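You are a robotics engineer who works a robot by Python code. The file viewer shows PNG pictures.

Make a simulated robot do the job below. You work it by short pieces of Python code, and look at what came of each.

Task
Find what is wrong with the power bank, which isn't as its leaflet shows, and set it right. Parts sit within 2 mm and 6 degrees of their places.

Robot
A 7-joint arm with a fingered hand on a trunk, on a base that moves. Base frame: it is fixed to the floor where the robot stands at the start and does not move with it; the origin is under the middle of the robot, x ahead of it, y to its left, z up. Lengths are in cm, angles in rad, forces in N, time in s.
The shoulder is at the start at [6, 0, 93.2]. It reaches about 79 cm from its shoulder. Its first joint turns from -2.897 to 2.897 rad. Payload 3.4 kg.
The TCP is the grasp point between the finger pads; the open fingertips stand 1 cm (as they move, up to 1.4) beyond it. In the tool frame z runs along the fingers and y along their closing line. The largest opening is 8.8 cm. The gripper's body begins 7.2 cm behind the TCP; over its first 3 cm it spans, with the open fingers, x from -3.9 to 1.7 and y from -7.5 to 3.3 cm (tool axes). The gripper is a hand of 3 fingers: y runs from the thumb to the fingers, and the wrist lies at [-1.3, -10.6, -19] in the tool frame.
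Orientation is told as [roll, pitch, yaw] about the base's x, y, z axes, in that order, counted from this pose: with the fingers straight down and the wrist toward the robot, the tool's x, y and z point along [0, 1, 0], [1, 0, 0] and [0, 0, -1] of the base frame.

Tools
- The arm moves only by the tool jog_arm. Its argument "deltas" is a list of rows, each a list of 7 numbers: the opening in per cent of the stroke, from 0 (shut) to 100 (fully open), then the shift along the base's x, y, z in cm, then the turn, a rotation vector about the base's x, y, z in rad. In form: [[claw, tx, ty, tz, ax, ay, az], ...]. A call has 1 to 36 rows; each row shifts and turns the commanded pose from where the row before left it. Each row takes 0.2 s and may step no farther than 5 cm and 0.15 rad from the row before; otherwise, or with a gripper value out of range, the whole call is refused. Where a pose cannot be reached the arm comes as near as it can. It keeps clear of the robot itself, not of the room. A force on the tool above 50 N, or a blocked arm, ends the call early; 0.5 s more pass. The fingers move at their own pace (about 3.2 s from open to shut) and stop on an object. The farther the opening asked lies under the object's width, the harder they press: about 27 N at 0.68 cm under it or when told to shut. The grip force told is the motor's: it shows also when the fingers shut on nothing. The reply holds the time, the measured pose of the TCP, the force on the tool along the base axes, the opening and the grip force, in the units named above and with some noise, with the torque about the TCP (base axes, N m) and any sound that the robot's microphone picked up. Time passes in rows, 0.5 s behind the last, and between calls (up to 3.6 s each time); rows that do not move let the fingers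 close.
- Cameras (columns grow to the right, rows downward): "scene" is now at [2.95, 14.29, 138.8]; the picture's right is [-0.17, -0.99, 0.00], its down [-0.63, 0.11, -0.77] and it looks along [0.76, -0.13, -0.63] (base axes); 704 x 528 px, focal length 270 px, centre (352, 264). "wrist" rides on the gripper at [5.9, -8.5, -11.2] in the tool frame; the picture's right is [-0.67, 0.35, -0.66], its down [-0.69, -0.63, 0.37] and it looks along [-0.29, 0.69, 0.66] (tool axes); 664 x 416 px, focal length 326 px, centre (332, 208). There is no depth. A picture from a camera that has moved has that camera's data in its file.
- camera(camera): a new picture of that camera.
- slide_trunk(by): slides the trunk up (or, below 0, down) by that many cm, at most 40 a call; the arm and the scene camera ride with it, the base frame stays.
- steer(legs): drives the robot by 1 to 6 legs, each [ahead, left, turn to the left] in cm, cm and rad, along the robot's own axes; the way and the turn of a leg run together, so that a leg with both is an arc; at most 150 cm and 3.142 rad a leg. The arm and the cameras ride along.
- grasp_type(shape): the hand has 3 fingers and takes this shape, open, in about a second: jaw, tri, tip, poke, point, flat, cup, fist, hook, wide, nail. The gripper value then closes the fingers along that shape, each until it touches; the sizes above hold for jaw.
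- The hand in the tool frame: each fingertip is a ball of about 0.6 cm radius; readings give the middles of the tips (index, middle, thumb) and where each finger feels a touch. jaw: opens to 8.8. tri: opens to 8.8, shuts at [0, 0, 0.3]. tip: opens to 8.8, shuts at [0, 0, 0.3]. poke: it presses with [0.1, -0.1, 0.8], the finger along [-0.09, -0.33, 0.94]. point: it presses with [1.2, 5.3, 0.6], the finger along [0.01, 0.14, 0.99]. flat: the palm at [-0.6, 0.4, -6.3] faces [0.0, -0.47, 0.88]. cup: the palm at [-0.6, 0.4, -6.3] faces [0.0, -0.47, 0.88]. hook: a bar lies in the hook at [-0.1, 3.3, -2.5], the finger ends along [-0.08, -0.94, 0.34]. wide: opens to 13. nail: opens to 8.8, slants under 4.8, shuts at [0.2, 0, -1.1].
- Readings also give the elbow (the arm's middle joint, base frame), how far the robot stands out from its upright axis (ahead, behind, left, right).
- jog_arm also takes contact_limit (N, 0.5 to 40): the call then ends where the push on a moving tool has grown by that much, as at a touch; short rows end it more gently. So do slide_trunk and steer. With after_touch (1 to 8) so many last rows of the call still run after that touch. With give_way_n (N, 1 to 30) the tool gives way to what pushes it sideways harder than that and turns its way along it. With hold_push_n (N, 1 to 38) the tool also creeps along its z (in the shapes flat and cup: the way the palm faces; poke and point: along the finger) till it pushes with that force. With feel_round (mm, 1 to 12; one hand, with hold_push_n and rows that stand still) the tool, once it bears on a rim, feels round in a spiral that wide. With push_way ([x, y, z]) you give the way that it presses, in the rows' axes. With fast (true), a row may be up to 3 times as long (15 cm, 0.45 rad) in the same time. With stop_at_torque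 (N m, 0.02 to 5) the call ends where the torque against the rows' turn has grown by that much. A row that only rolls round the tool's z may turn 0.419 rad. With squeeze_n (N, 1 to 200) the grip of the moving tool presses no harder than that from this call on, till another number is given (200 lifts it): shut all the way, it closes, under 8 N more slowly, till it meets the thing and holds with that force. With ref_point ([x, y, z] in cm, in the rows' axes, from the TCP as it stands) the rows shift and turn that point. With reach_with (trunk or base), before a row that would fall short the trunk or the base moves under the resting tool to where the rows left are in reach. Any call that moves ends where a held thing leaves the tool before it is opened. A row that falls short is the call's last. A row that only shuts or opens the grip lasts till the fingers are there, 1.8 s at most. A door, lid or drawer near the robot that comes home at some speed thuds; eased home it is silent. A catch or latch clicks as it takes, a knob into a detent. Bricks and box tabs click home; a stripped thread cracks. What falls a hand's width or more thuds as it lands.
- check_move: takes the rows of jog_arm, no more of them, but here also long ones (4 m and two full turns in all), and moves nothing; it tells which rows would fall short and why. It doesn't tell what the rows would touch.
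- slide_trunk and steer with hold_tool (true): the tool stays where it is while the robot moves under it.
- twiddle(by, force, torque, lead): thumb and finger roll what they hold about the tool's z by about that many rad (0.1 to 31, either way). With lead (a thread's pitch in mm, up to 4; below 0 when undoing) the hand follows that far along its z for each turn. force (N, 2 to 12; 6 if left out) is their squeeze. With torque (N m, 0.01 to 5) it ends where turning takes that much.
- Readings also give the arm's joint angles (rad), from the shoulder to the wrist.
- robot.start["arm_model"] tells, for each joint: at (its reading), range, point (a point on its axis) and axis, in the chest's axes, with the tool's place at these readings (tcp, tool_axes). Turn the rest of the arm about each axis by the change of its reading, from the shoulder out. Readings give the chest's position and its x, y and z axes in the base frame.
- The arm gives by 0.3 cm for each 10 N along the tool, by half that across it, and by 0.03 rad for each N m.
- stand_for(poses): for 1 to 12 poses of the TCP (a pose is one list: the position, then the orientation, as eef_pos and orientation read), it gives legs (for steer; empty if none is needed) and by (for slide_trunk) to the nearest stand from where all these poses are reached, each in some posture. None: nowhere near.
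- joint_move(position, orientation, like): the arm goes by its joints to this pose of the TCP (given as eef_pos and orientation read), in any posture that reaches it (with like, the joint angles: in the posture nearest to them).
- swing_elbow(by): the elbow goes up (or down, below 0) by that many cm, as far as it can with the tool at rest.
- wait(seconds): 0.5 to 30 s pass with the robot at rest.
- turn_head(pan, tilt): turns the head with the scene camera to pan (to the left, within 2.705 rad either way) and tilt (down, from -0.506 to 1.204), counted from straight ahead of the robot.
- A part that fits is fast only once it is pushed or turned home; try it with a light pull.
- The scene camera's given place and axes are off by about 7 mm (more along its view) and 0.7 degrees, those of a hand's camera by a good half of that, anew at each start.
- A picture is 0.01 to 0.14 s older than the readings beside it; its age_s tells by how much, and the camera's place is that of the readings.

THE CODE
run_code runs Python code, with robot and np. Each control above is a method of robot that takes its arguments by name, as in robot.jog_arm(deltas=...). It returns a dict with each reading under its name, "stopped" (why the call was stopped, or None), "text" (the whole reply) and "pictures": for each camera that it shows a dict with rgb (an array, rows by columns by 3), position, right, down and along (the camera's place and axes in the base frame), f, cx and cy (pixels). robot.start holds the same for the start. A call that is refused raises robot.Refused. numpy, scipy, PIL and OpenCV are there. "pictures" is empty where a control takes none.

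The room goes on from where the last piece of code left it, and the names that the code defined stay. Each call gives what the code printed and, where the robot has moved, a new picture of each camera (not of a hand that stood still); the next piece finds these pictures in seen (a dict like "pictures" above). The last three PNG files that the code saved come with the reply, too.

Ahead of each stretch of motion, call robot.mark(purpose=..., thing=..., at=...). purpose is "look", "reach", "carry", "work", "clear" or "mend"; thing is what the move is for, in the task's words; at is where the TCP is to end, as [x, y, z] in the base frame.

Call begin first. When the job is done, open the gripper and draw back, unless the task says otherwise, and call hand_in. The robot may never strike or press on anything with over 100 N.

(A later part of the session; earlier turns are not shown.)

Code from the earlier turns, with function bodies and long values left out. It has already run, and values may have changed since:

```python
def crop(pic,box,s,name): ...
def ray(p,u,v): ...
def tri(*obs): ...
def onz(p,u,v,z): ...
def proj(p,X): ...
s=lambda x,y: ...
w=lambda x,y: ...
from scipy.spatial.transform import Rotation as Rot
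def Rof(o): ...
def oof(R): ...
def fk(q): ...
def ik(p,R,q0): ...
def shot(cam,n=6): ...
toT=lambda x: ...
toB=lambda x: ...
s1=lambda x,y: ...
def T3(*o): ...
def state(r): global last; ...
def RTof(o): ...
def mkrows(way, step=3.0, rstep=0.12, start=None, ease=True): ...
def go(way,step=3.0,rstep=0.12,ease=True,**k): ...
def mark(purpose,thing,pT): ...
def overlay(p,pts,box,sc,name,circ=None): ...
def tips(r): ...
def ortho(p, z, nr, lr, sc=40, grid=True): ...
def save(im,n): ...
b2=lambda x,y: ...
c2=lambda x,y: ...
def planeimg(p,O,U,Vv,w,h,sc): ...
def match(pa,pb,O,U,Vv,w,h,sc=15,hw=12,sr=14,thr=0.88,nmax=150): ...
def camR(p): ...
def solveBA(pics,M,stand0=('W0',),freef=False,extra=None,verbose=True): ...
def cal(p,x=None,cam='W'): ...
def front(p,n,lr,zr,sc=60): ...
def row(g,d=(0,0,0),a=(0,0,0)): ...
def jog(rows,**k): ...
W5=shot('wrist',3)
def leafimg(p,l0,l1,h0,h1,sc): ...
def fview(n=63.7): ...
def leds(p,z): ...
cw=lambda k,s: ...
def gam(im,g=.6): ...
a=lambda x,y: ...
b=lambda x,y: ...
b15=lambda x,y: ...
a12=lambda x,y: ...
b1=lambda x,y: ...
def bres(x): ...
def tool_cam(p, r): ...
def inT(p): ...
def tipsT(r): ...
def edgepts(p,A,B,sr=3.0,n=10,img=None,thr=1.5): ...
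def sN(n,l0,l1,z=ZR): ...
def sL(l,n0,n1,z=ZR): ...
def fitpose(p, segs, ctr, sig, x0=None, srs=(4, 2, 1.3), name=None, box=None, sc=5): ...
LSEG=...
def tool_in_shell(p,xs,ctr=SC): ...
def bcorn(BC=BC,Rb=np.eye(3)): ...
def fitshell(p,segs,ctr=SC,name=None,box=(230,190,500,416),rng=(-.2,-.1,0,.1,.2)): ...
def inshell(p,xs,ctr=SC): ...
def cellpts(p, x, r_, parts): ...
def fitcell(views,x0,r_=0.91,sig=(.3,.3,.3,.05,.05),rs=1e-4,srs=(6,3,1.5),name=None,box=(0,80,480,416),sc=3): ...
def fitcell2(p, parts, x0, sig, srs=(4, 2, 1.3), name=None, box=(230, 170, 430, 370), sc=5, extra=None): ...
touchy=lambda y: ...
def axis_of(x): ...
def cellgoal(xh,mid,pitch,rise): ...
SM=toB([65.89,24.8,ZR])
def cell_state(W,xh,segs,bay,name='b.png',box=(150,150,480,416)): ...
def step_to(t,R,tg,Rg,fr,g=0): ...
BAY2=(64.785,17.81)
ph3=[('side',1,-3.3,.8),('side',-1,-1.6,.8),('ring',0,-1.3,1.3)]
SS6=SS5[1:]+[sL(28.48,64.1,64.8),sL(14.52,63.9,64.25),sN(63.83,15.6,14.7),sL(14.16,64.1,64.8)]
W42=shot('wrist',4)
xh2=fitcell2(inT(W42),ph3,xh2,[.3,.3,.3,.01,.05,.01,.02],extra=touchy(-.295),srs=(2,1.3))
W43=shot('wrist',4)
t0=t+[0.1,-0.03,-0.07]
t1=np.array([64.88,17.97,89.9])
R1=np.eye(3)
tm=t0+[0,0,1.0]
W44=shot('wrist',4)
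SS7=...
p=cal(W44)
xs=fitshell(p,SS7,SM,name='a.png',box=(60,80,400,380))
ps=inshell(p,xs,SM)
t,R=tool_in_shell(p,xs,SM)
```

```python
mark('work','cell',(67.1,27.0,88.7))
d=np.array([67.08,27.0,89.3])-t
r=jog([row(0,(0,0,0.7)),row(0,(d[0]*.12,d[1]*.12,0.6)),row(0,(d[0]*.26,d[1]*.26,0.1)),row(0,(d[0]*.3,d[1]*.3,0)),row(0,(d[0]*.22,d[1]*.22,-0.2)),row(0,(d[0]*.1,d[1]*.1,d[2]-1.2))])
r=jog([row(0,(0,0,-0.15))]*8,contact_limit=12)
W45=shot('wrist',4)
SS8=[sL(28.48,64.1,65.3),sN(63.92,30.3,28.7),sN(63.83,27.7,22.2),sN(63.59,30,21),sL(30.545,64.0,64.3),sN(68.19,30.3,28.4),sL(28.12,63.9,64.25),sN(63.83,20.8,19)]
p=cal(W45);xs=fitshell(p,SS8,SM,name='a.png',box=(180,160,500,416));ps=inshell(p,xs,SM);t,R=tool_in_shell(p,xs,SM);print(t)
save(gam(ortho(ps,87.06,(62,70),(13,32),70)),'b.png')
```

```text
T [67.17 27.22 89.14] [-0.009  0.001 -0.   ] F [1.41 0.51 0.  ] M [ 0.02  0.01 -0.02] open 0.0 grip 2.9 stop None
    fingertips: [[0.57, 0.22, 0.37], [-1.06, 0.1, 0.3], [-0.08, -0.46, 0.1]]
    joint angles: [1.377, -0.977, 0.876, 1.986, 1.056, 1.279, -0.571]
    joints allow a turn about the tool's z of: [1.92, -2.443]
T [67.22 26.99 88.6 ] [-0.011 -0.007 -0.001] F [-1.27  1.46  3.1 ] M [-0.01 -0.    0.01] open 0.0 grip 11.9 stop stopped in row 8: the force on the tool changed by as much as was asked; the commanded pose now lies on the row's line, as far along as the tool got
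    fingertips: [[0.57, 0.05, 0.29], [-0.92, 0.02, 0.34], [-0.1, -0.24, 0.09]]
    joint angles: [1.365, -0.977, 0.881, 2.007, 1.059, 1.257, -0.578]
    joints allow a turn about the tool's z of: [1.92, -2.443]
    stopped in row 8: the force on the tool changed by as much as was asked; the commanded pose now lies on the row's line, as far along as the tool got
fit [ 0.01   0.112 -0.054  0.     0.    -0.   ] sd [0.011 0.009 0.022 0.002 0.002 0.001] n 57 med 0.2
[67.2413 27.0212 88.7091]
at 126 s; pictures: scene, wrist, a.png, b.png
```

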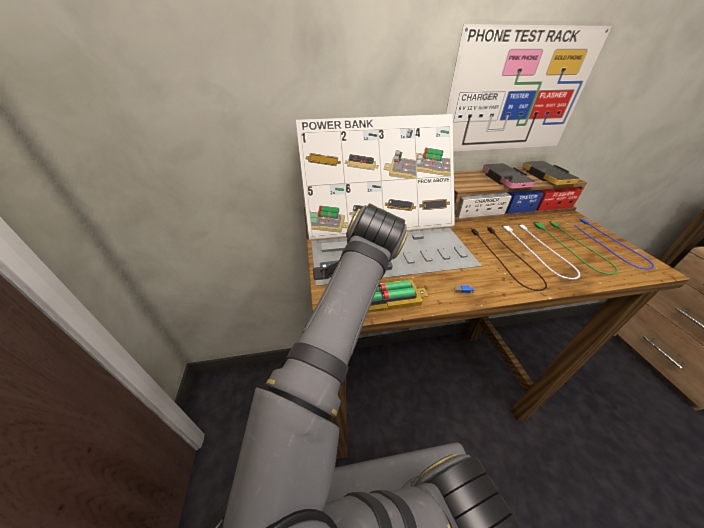

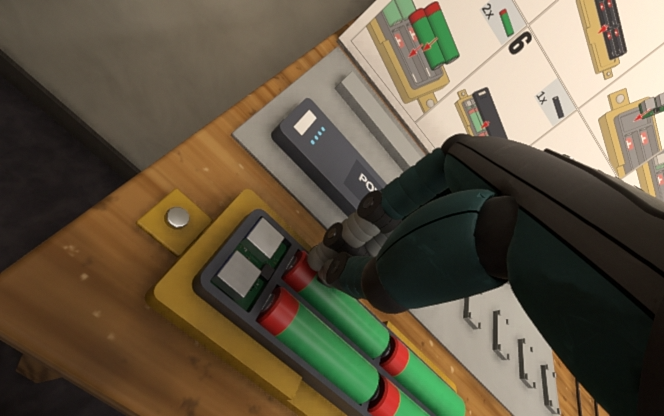

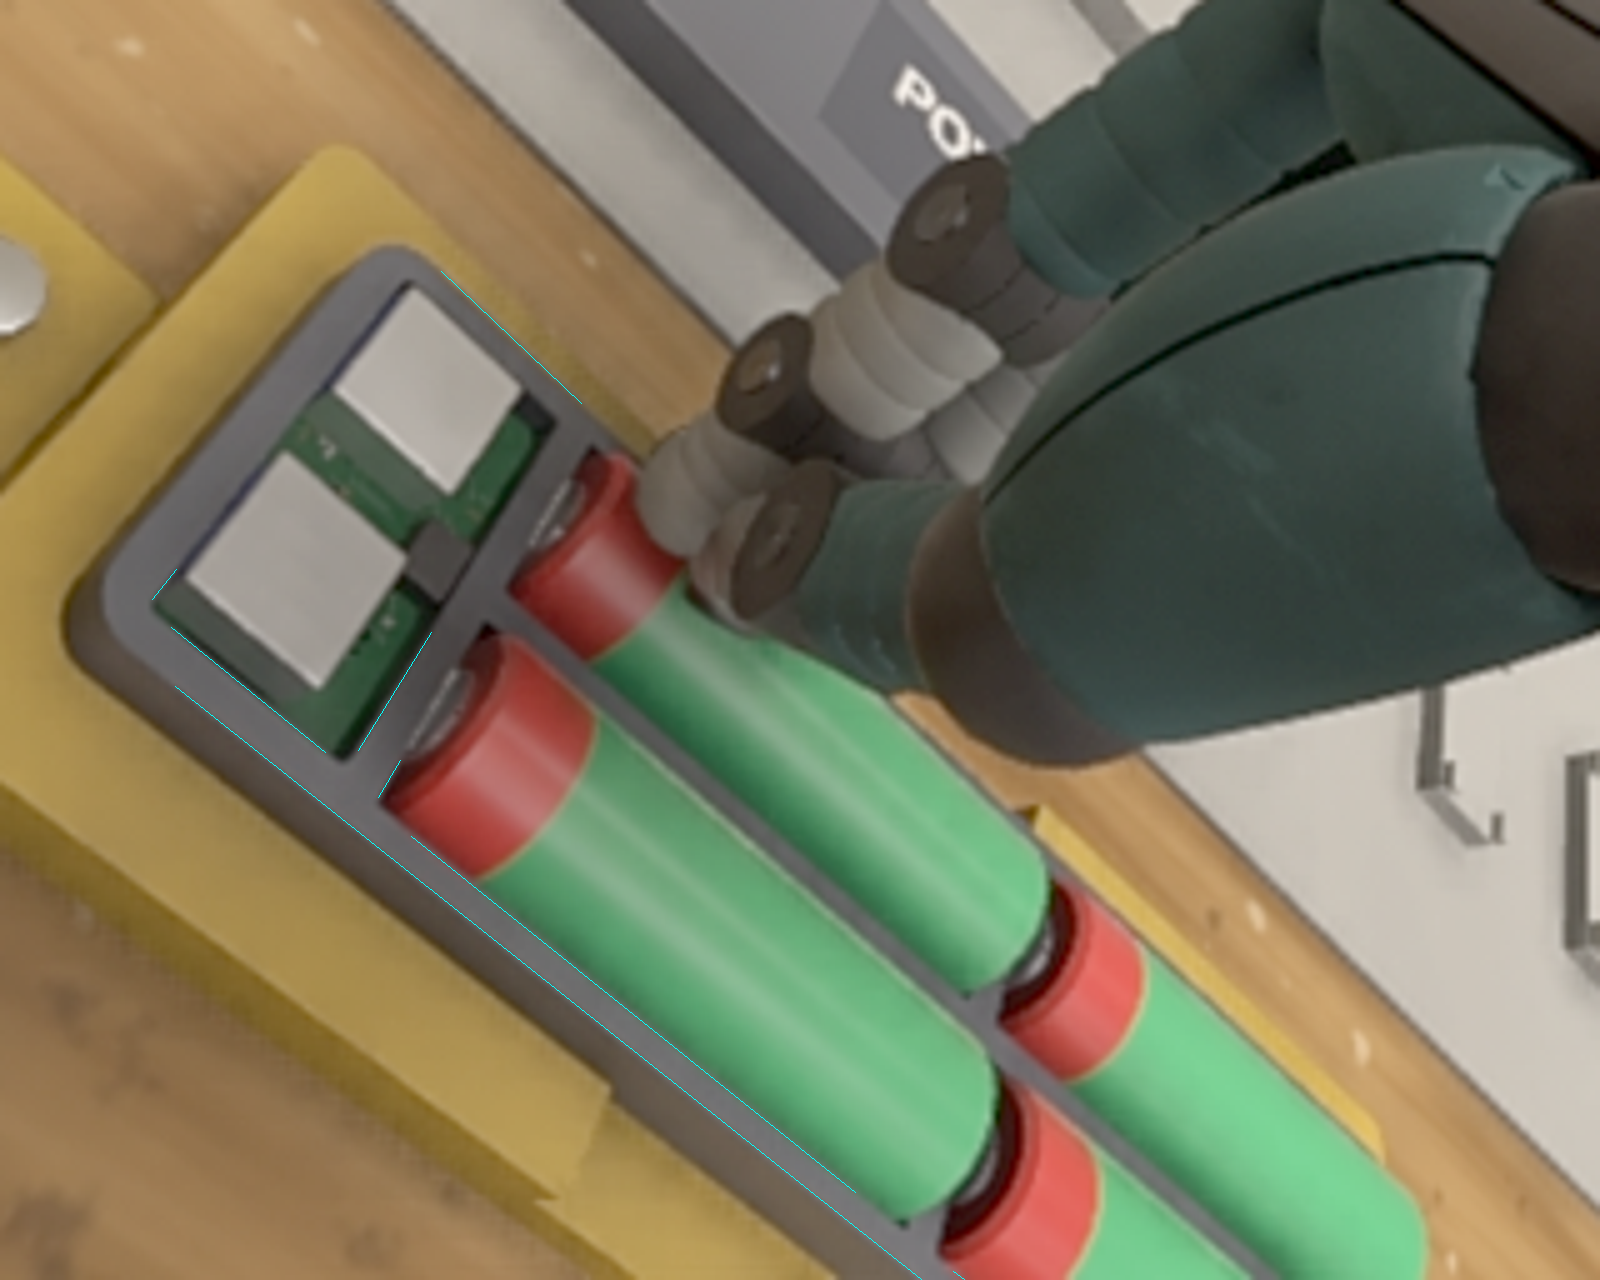

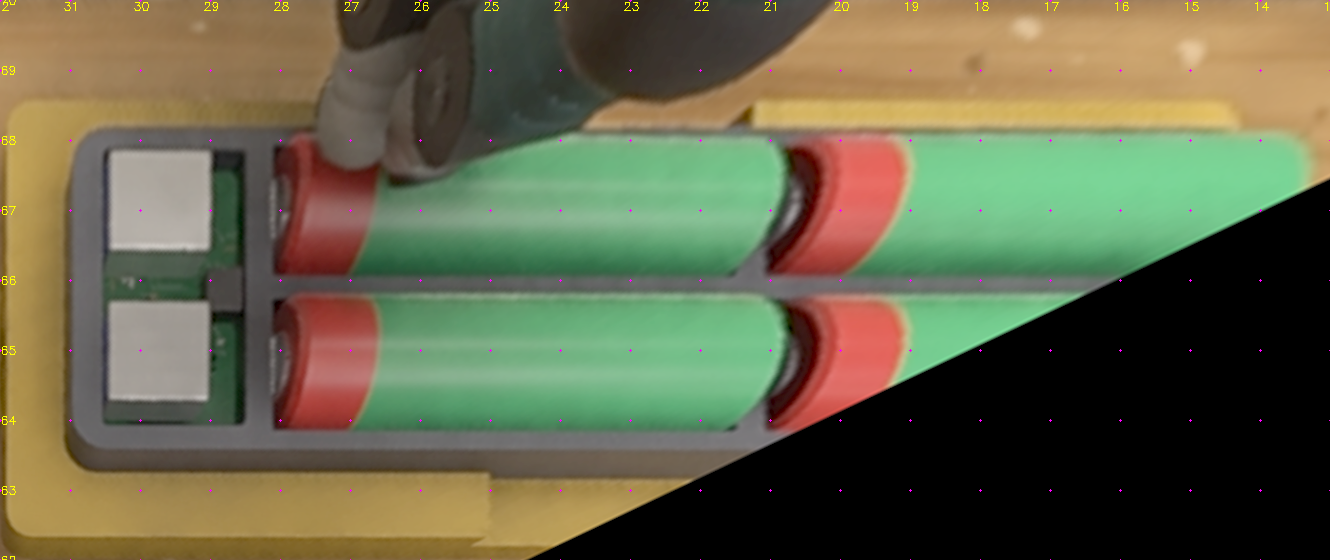

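```python
mark('reach','power bank lid',(76.35,24.55,86.37))
r=go([((67.6,26.9,90.2),(0,0,0),66),((74.5,25,90.2),(0,0,0),66),((76.35,24.55,88.3),(0,0,0),66)],step=1.4)
print(r['elbow'])
W46=shot('wrist',4)
def lidsegs(c,segs=LSEG): return [(A+toB(c),B+toB(c)) for A,B in segs]
LS2=[sN(2.3,7.7,0,0),sN(-2.3,7.7,1.5,0),sL(8.38,-1.7,1.7,0),sL(-8.38,-1.6,0,0),sN(-2.3,7.7,1.5,-1.05)]
c0=np.array([76.3,24.6,86.47])
xl=fitpose(cal(W46),lidsegs(c0,LS2),toB(c0),[.3,.3,.1,.005,.005,.03],srs=(6,3,1.3),name='a.png',box=(90,80,470,416),sc=3)
t,R=tool_in_shell(cal(W46),xl,toB(c0));print(t-c0,Rot.from_matrix(R).as_euler('xyz'))
```

```text
T [76.4  24.54 88.37] [ 0.005  0.008 -0.   ] F [-0.28 -0.1   0.4 ] M [-0.01 -0.01  0.02] open 5.88 grip 0.0 stop None
    fingertips: [[0.48, 3.4, 0.26], [-0.93, 3.48, 0.3], [0.03, -3.59, 0.32]]
    joint angles: [1.744, -0.784, 1.236, 1.705, 1.068, 1.155, -0.555]
    joints allow a turn about the tool's z of: [1.745, -1.745]
[48.33, 20.94, 100.59]
fit [-0.004  0.08   0.011 -0.01  -0.007  0.006] sd [0.009 0.007 0.011 0.002 0.003 0.001] n 63 med 0.12
[ 0.157  -0.0091  1.7816] [ 0.0188  0.0145 -0.0051]
at 128 s; pictures: scene, wrist, a.png
```

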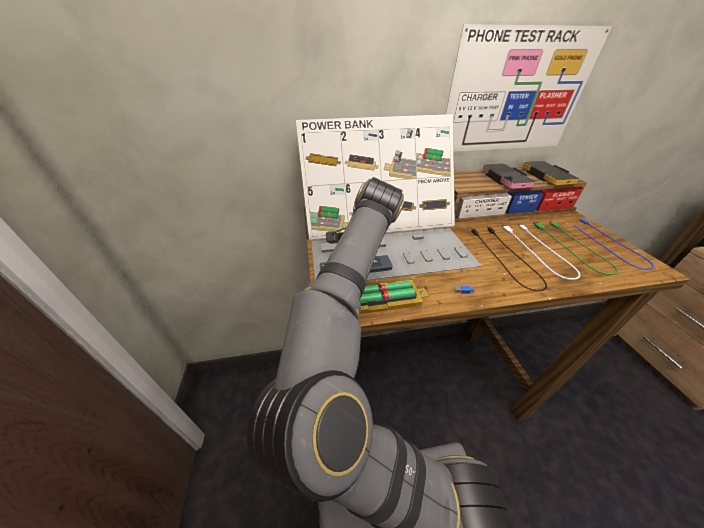

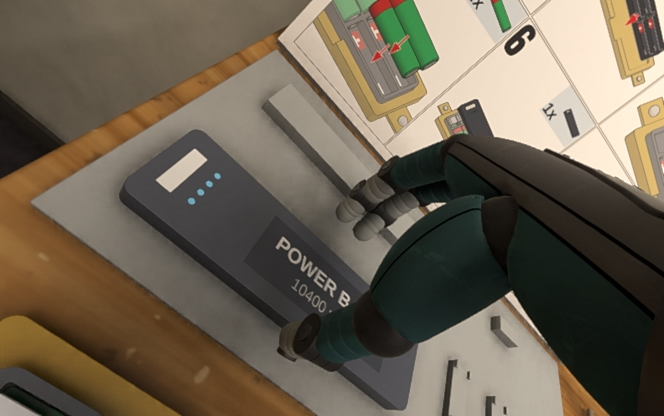

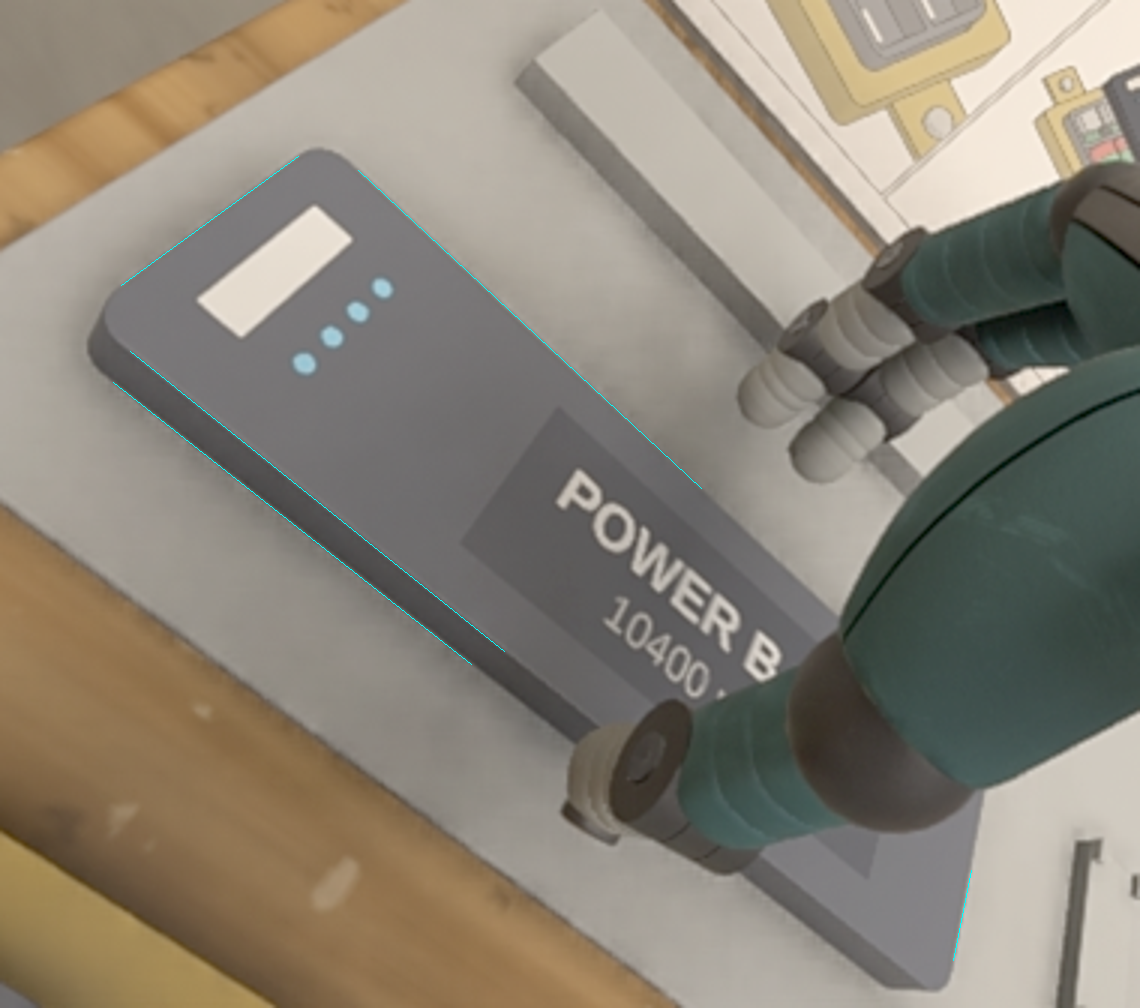

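```python
d=np.array([-0.05,0.0,-1.85]);a_=np.array([-0.007,-0.008,0.005])
r=jog([row(62,d*k,a_*k) for k in(.3,.3,.22,.11,.07)],contact_limit=4)
W47=shot('wrist',2)
xl=fitpose(inT(W47),LS2,np.zeros(3),[.3,.3,.3,.02,.02,.03],x0=[-.1,0,.08,0,0,0],srs=(5,2,1.3))
if abs(xl[0]+.1)<.2 and 0.0<xl[2]<.25:
    r=jog([row(0)]*3,squeeze_n=15)
    W47=shot('wrist',2)
    xl=fitpose(inT(W47),LSEG,np.zeros(3),[.3,.3,.3,.03,.03,.03],x0=xl,srs=(4,2,1.3),name='a.png',box=(110,80,470,416),sc=3)
```

```text
T [76.23 24.7  86.34] [-0.003 -0.001  0.   ] F [0.9  0.75 0.5 ] M [ 0.02  0.01 -0.02] open 5.41 grip 0.1 stop None
    fingertips: [[0.49, 3.27, 0.27], [-0.87, 3.23, 0.31], [0.0, -3.37, 0.23]]
    joint angles: [1.723, -0.812, 1.241, 1.77, 1.101, 1.11, -0.59]
    joints allow a turn about the tool's z of: [1.92, -1.745]
fit [-0.045  0.03   0.059 -0.013 -0.014  0.002] sd [0.009 0.008 0.011 0.002 0.003 0.002] n 64 med 0.1
T [76.23 24.69 86.34] [-0.003 -0.001  0.   ] F [-0.17 -0.7  -0.1 ] M [-0.   -0.02  0.03] open 3.93 grip 14.6 stop None
    mean force: [-0.12, 0.19, 0.15]
    fingertips: [[0.38, 2.52, 0.31], [-0.96, 2.56, 0.26], [-0.01, -2.69, 0.29]]
    touch: [[0.35, 2.25, 0.32], [-1.0, 2.17, 0.32], [-0.01, -2.34, 0.29]]
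    joint angles: [1.723, -0.812, 1.241, 1.77, 1.101, 1.11, -0.59]
    joints allow a turn about the tool's z of: [1.92, -1.745]
fit [-0.019  0.034  0.081 -0.01  -0.018 -0.016] sd [0.009 0.008 0.011 0.002 0.003 0.001] n 84 med 0.1
at 131 s; pictures: scene, wrist, a.png
```

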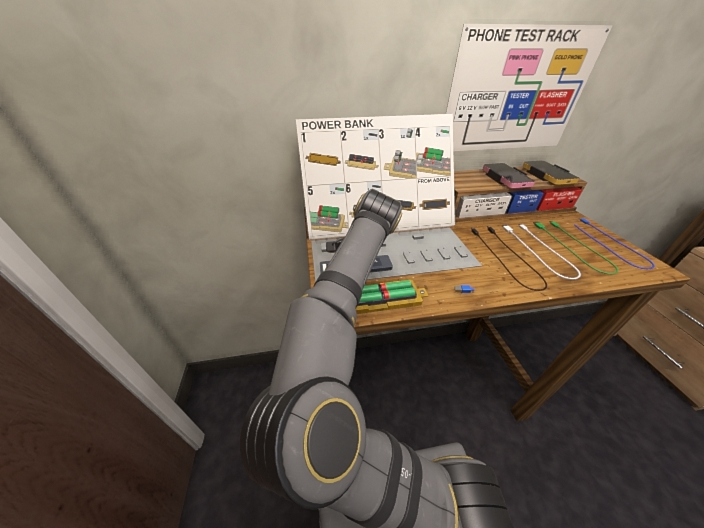

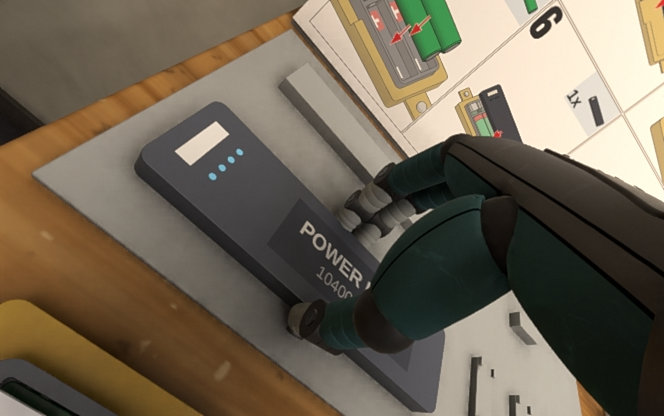

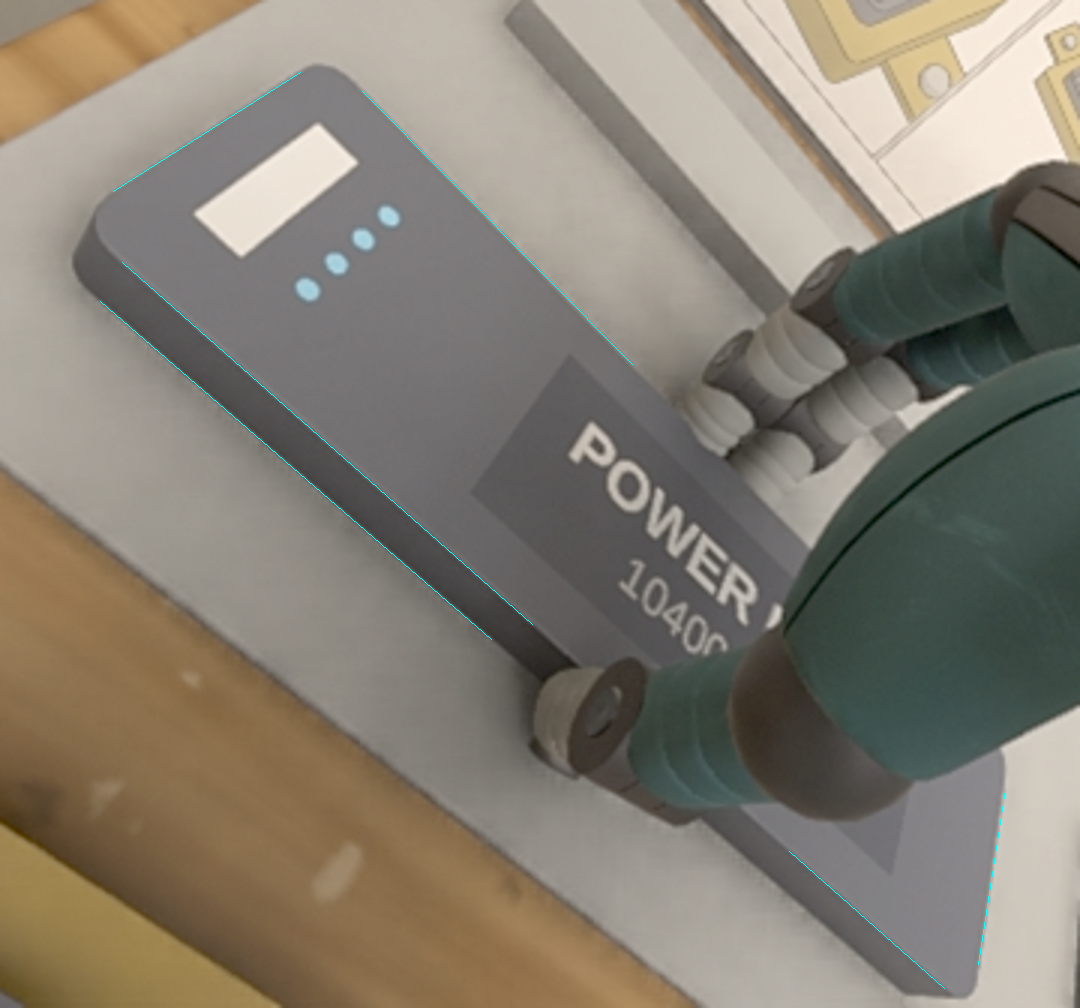

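```python
LT=np.array([65.89,22.575,88.11])
def lidgoal(xl,dz):
    R=Rot.from_rotvec(xl[3:]).as_matrix().T;return LT+[0,0,dz]-R@xl[:3],R
tg,Rg=lidgoal(xl,2.0);og=Rot.from_matrix(Rg).as_euler('xyz');print(tg,og)
mark('carry','power bank lid',(65.95,22.55,88.05))
r=go([((76.25,24.65,88.2),(0,0,0),0),((73.5,24.1,90.4),og*.3,0),((67.3,22.8,90.6),og,0),(tg,og,0)],step=2.0)
W48=shot('wrist',4)
xl=fitpose(inT(W48),LSEG,np.zeros(3),[.3,.3,.3,.03,.03,.03],x0=xl,srs=(3,2,1.3),name='a.png',box=(90,80,470,416),sc=3)
SS9=[sN(63.92,30.3,28.7),sN(63.83,27.7,22.9),sN(63.59,30,22.9),sL(30.545,64.0,64.3),sL(28.48,64.0,64.6),sL(28.12,63.9,64.25),sN(63.83,19,15.2),sN(63.59,19,15),sL(30.965,64.1,64.7),sL(14.52,63.9,64.2)]
p=cal(W48);xs=fitshell(p,SS9,SM,name='b.png',box=(90,140,420,416));t,R=tool_in_shell(p,xs,SM)
def lid_state(t,R,xl): print('lid off',t+R@xl[:3]-LT,Rot.from_matrix(R@Rot.from_rotvec(xl[3:]).as_matrix()).as_rotvec())
lid_state(t,R,xl)
```

```text
[65.9085 22.5417 90.0287] [0.0098 0.0178 0.0166]
T [65.97 22.49 90.1 ] [0.011 0.017 0.019] F [ 0.07 -0.19  0.3 ] M [ 0.02 -0.    0.01] open 3.88 grip 15.3 stop None
    fingertips: [[0.49, 2.5, 0.34], [-0.96, 2.56, 0.26], [-0.09, -2.75, 0.31]]
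    touch: [[0.55, 2.17, 0.44], [-1.0, 2.27, 0.23], [-0.04, -2.39, 0.3]]
    joint angles: [1.412, -0.883, 0.801, 2.009, 1.016, 1.312, -0.707]
    joints allow a turn about the tool's z of: [2.094, -2.269]
fit [-0.06  -0.02   0.091 -0.024 -0.008  0.009] sd [0.009 0.008 0.011 0.002 0.003 0.001] n 84 med 0.1
fit [-0.028  0.067  0.071 -0.     0.    -0.001] sd [0.008 0.004 0.018 0.002 0.002 0.001] n 78 med 0.12
lid off [-0.0213 -0.1617  1.9958] [-0.0137  0.0095  0.0281]
at 134 s; pictures: scene, wrist, a.png, b.png
```

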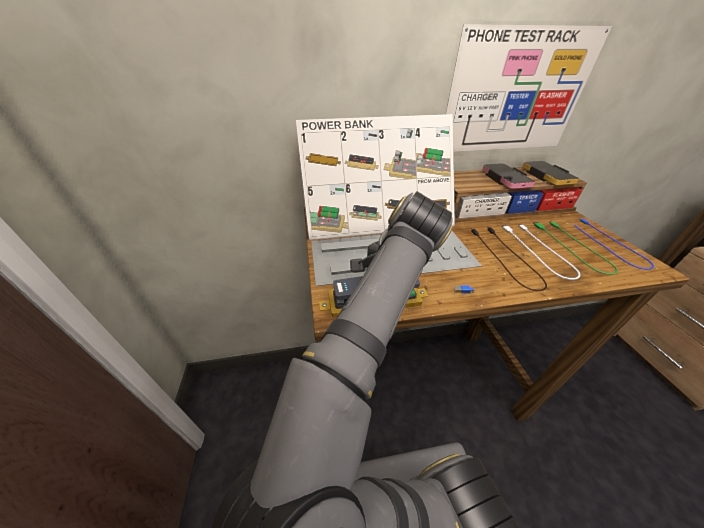

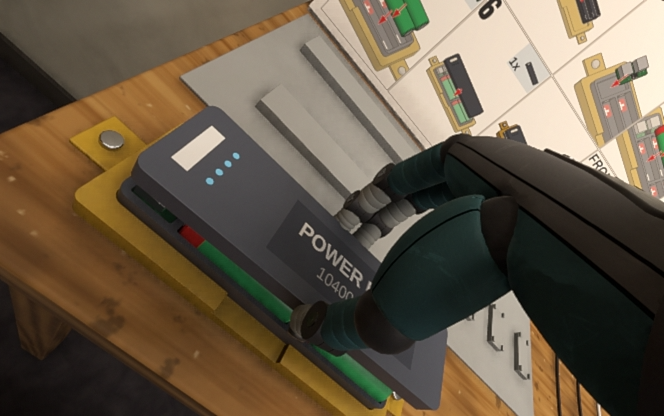

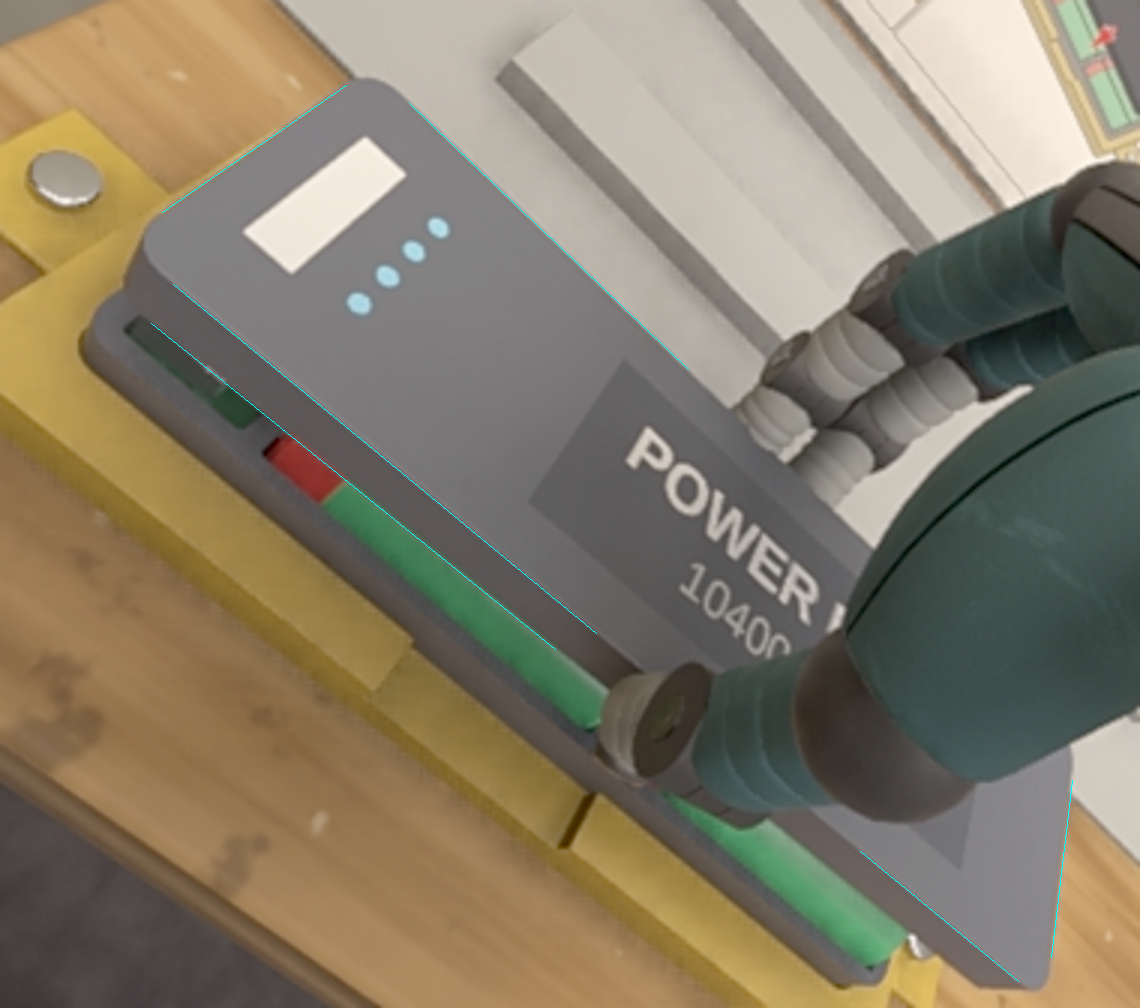

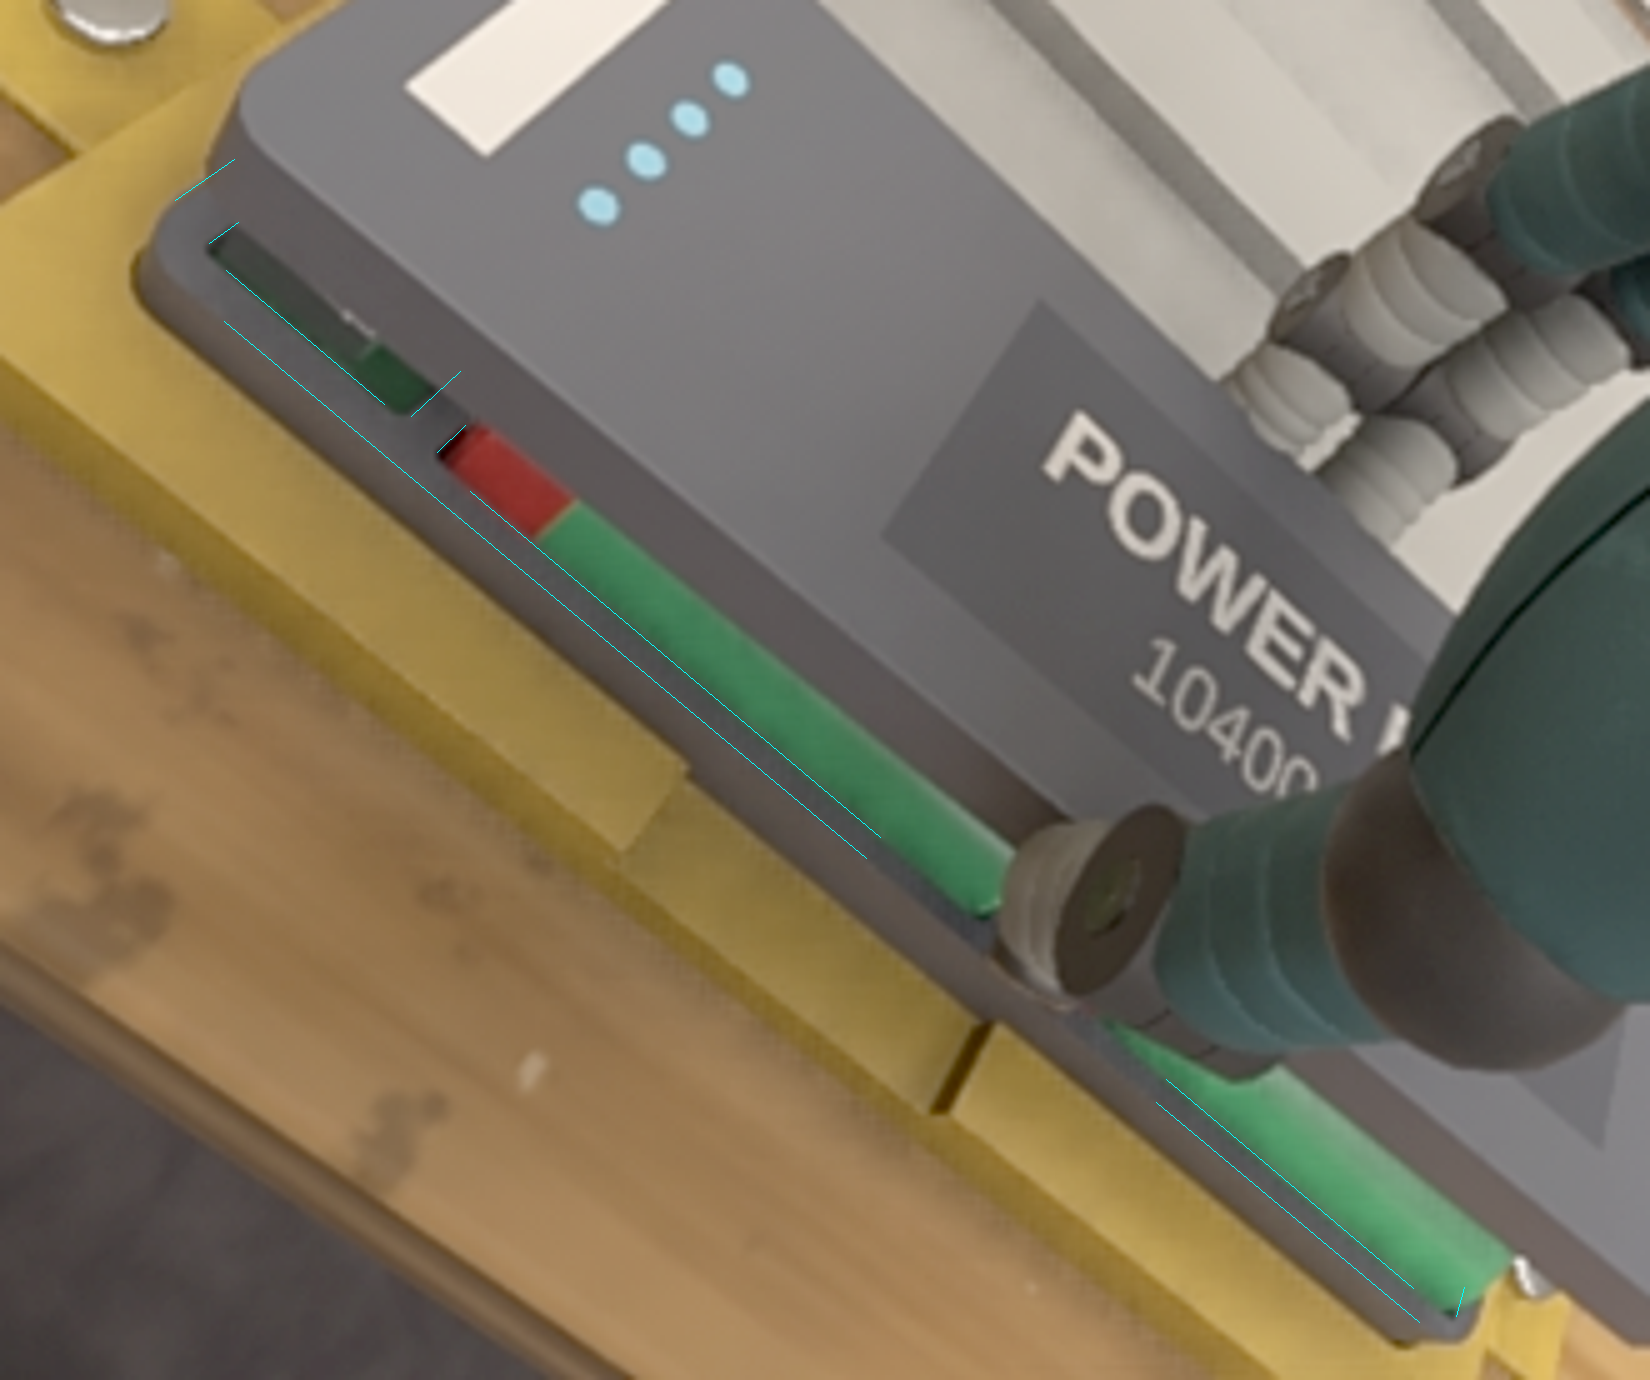

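```python
tg,Rg=lidgoal(xl,1.1)
r=jog(step_to(t,R,tg,Rg,(.4,.4,.2)))
W49=shot('wrist',4)
LS3=LSEG[:5]
xl=fitpose(inT(W49),LS3,np.zeros(3),[.3,.3,.3,.03,.01,.03],x0=xl,srs=(2,1.3),name='a.png',box=(90,80,470,416),sc=3)
# the jig's edges, learnt from the last picture, stand in for the shell's rim that the lid now hides
ps48=inshell(cal(W48),xs,SM)
def learn(ps,segs,sr=2.5):
    out=[]
    for A,B in segs:
        z=A[2];e=edgepts(ps,A,B,sr,10);X=np.array([(lambda o,d:o+d*(z-o[2])/d[2])(*ray(ps,*u))-x for x,u,_ in e]);sN_=np.array([np.linalg.norm(x-A)/np.linalg.norm(B-A) for x,_,_ in e])
        c=np.polyfit(sN_,X,1);out.append((A+c[1],B+c[0]+c[1]));print(toT(out[-1][0]),toT(out[-1][1]),len(e))
    return out
save(gam(ortho(ps48,86.25,(61,70),(12,35),58)),'b.png')
save(gam(ortho(cal(W49),87.06,(61,70),(12,35),58)),'c.png')
```

```text
T [65.94 22.66 89.09] [ 0.025  0.006 -0.006] F [0.15 0.16 0.4 ] M [ 0.   -0.01  0.02] open 3.88 grip 15.4 stop None
    fingertips: [[0.49, 2.5, 0.34], [-0.96, 2.56, 0.26], [-0.09, -2.75, 0.31]]
    touch: [[0.53, 2.24, 0.41], [-1.0, 2.23, 0.31], [-0.07, -2.45, 0.32]]
    joint angles: [1.396, -0.902, 0.805, 2.051, 1.033, 1.283, -0.691]
    joints allow a turn about the tool's z of: [2.094, -2.443]
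fit [-0.085 -0.036  0.118 -0.018 -0.001  0.012] sd [0.012 0.009 0.015 0.003 0.003 0.002] n 70 med 0.01
at 135 s; pictures: scene, wrist, a.png, b.png, c.png
```

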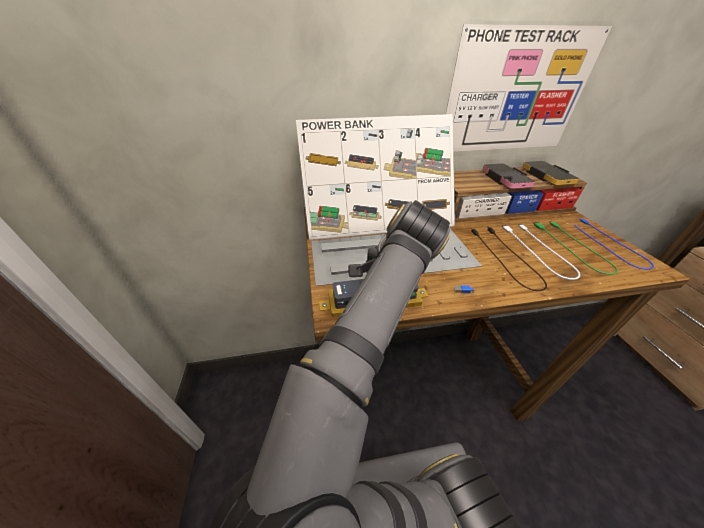

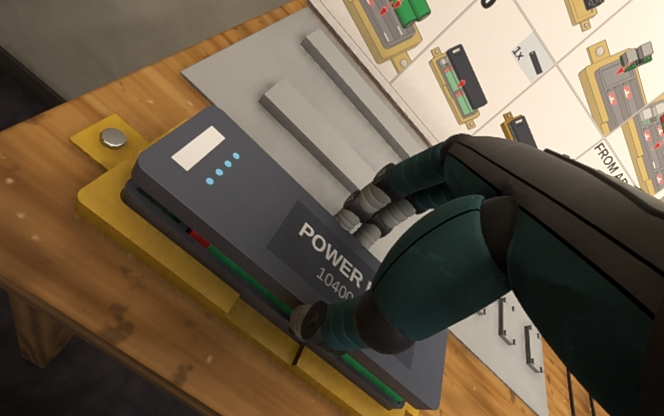

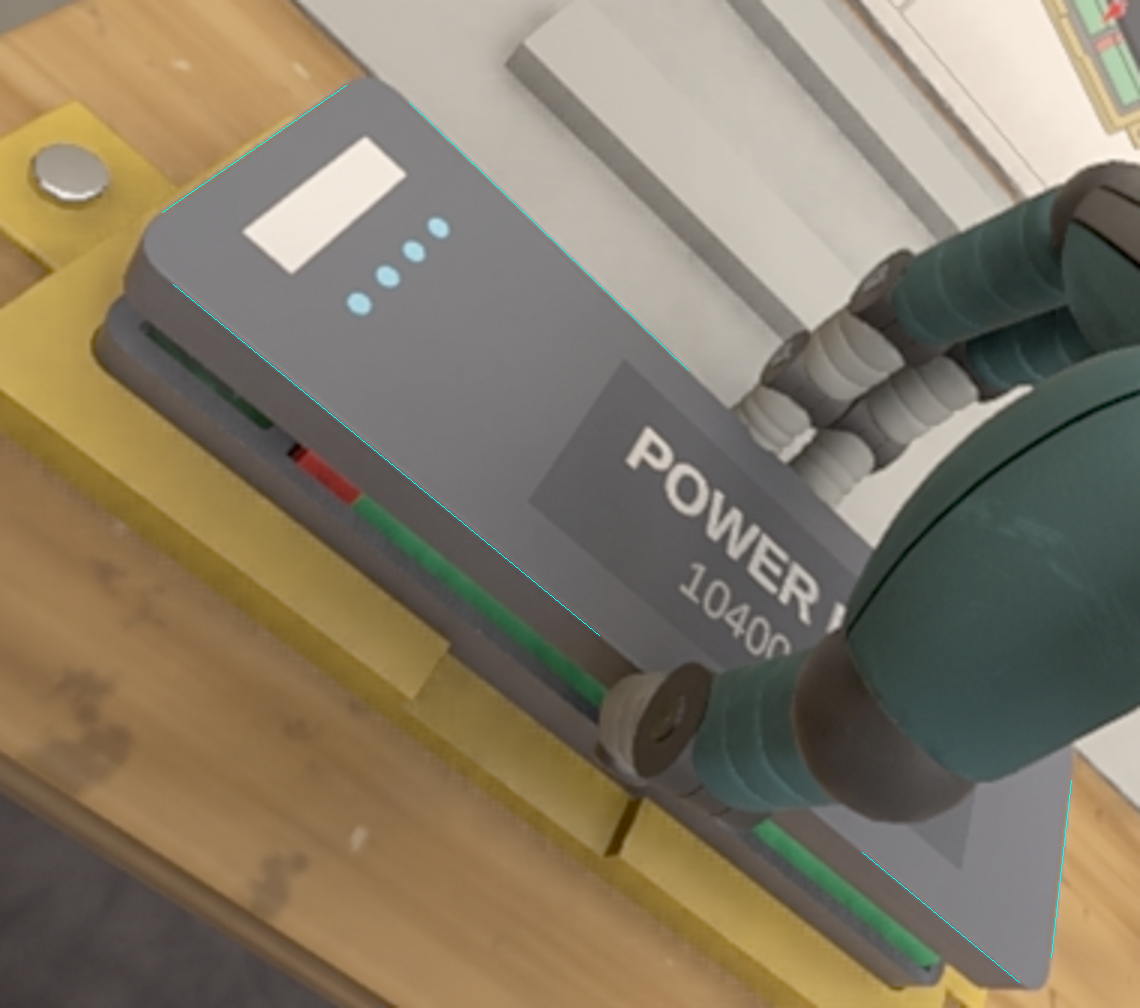

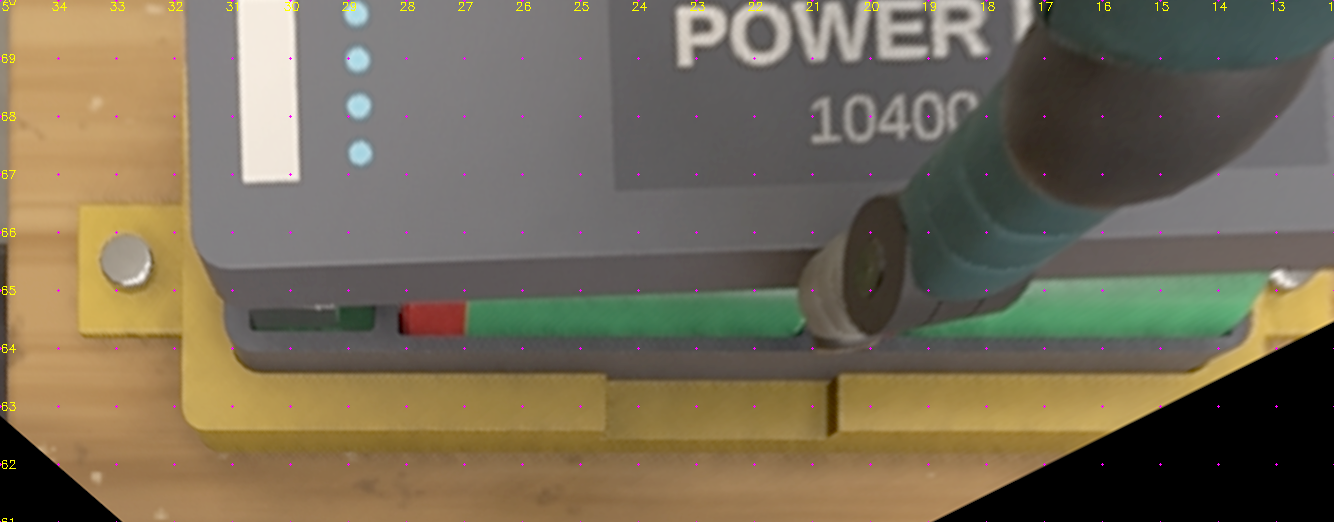

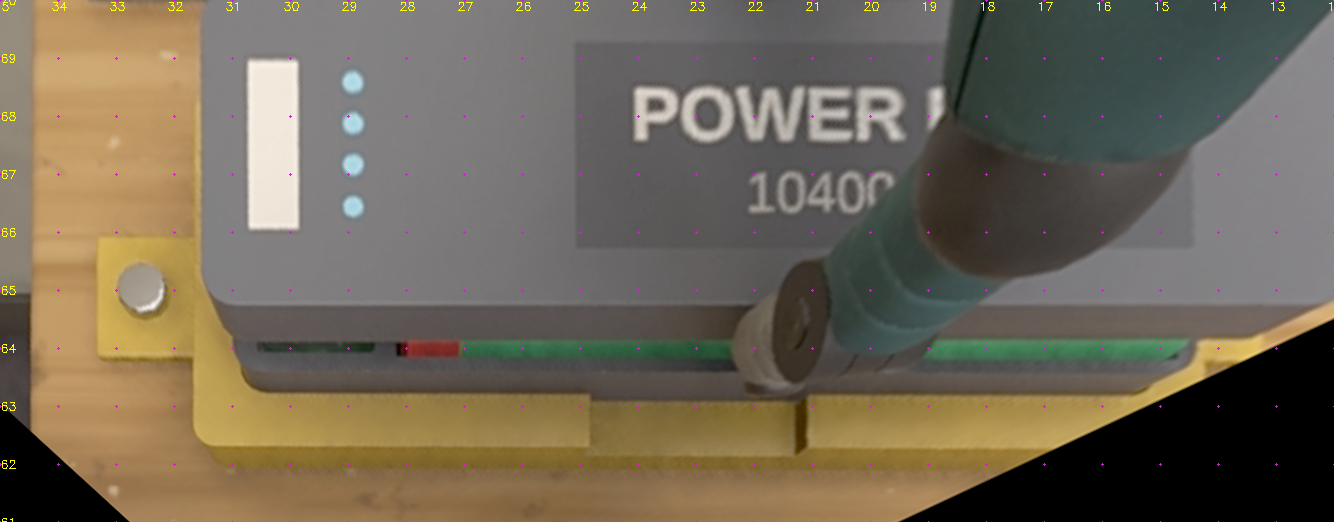

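```python
JS=learn(ps48,[sN(62.58,31.2,25,86.25),sN(62.57,20.3,16.5,86.25),sN(63.57,30.3,25,86.25),sN(63.54,20.3,16,86.25),sL(31.87,63.1,64.1,86.25),sL(20.56,62.7,63.4,86.25),sL(24.56,62.7,63.4,86.25)],sr=2)
def lid_now(W,xl,name=None):
    xl=fitpose(inT(W),LS3,np.zeros(3),[.3,.3,.3,.03,.01,.03],x0=xl,srs=(3,2,1.3))
    p=cal(W);xs=fitshell(p,JS,SM,name=name,box=(60,140,420,416));t,R=tool_in_shell(p,xs,SM);lid_state(t,R,xl);return xl,t,R,inshell(p,xs,SM)
xl,t,R,ps=lid_now(W49,xl,'b.png')
print('reference, lid as it sat at the start:');_=lid_now(W5,np.array([-.12,.08,.09,0,0,0]))
```

```text
[62.58 31.2  86.25] [62.57 25.   86.25] 10
[62.57 20.3  86.25] [62.57 16.5  86.25] 10
[63.56 30.3  86.25] [63.55 25.   86.25] 10
[63.55 20.3  86.25] [63.54 16.   86.25] 10
[63.1  31.86 86.25] [64.1  31.86 86.25] 10
[62.7  20.55 86.25] [63.4  20.55 86.25] 10
[62.7  24.56 86.25] [63.4  24.57 86.25] 10
fit [-0.089 -0.038  0.123 -0.018 -0.     0.012] sd [0.012 0.009 0.015 0.003 0.003 0.002] n 70 med 0.01
fit [ 0.034  0.039 -0.072  0.    -0.    -0.002] sd [0.005 0.004 0.012 0.002 0.002 0.001] n 69 med 0.01
lid off [-0.0311 -0.0111  1.0831] [0.0073 0.0075 0.0072]
reference, lid as it sat at the start:
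fit [-0.124  0.081  0.094 -0.002  0.004 -0.003] sd [0.013 0.01  0.015 0.003 0.003 0.002] n 70 med 0.0
fit [ 0.067  0.03   0.096 -0.     0.    -0.002] sd [0.004 0.004 0.01  0.002 0.002 0.001] n 70 med 0.01
lid off [-0.0022 -0.0178 -0.0162] [-0.0023  0.0031 -0.0027]
at 135 s; pictures: b.png
```

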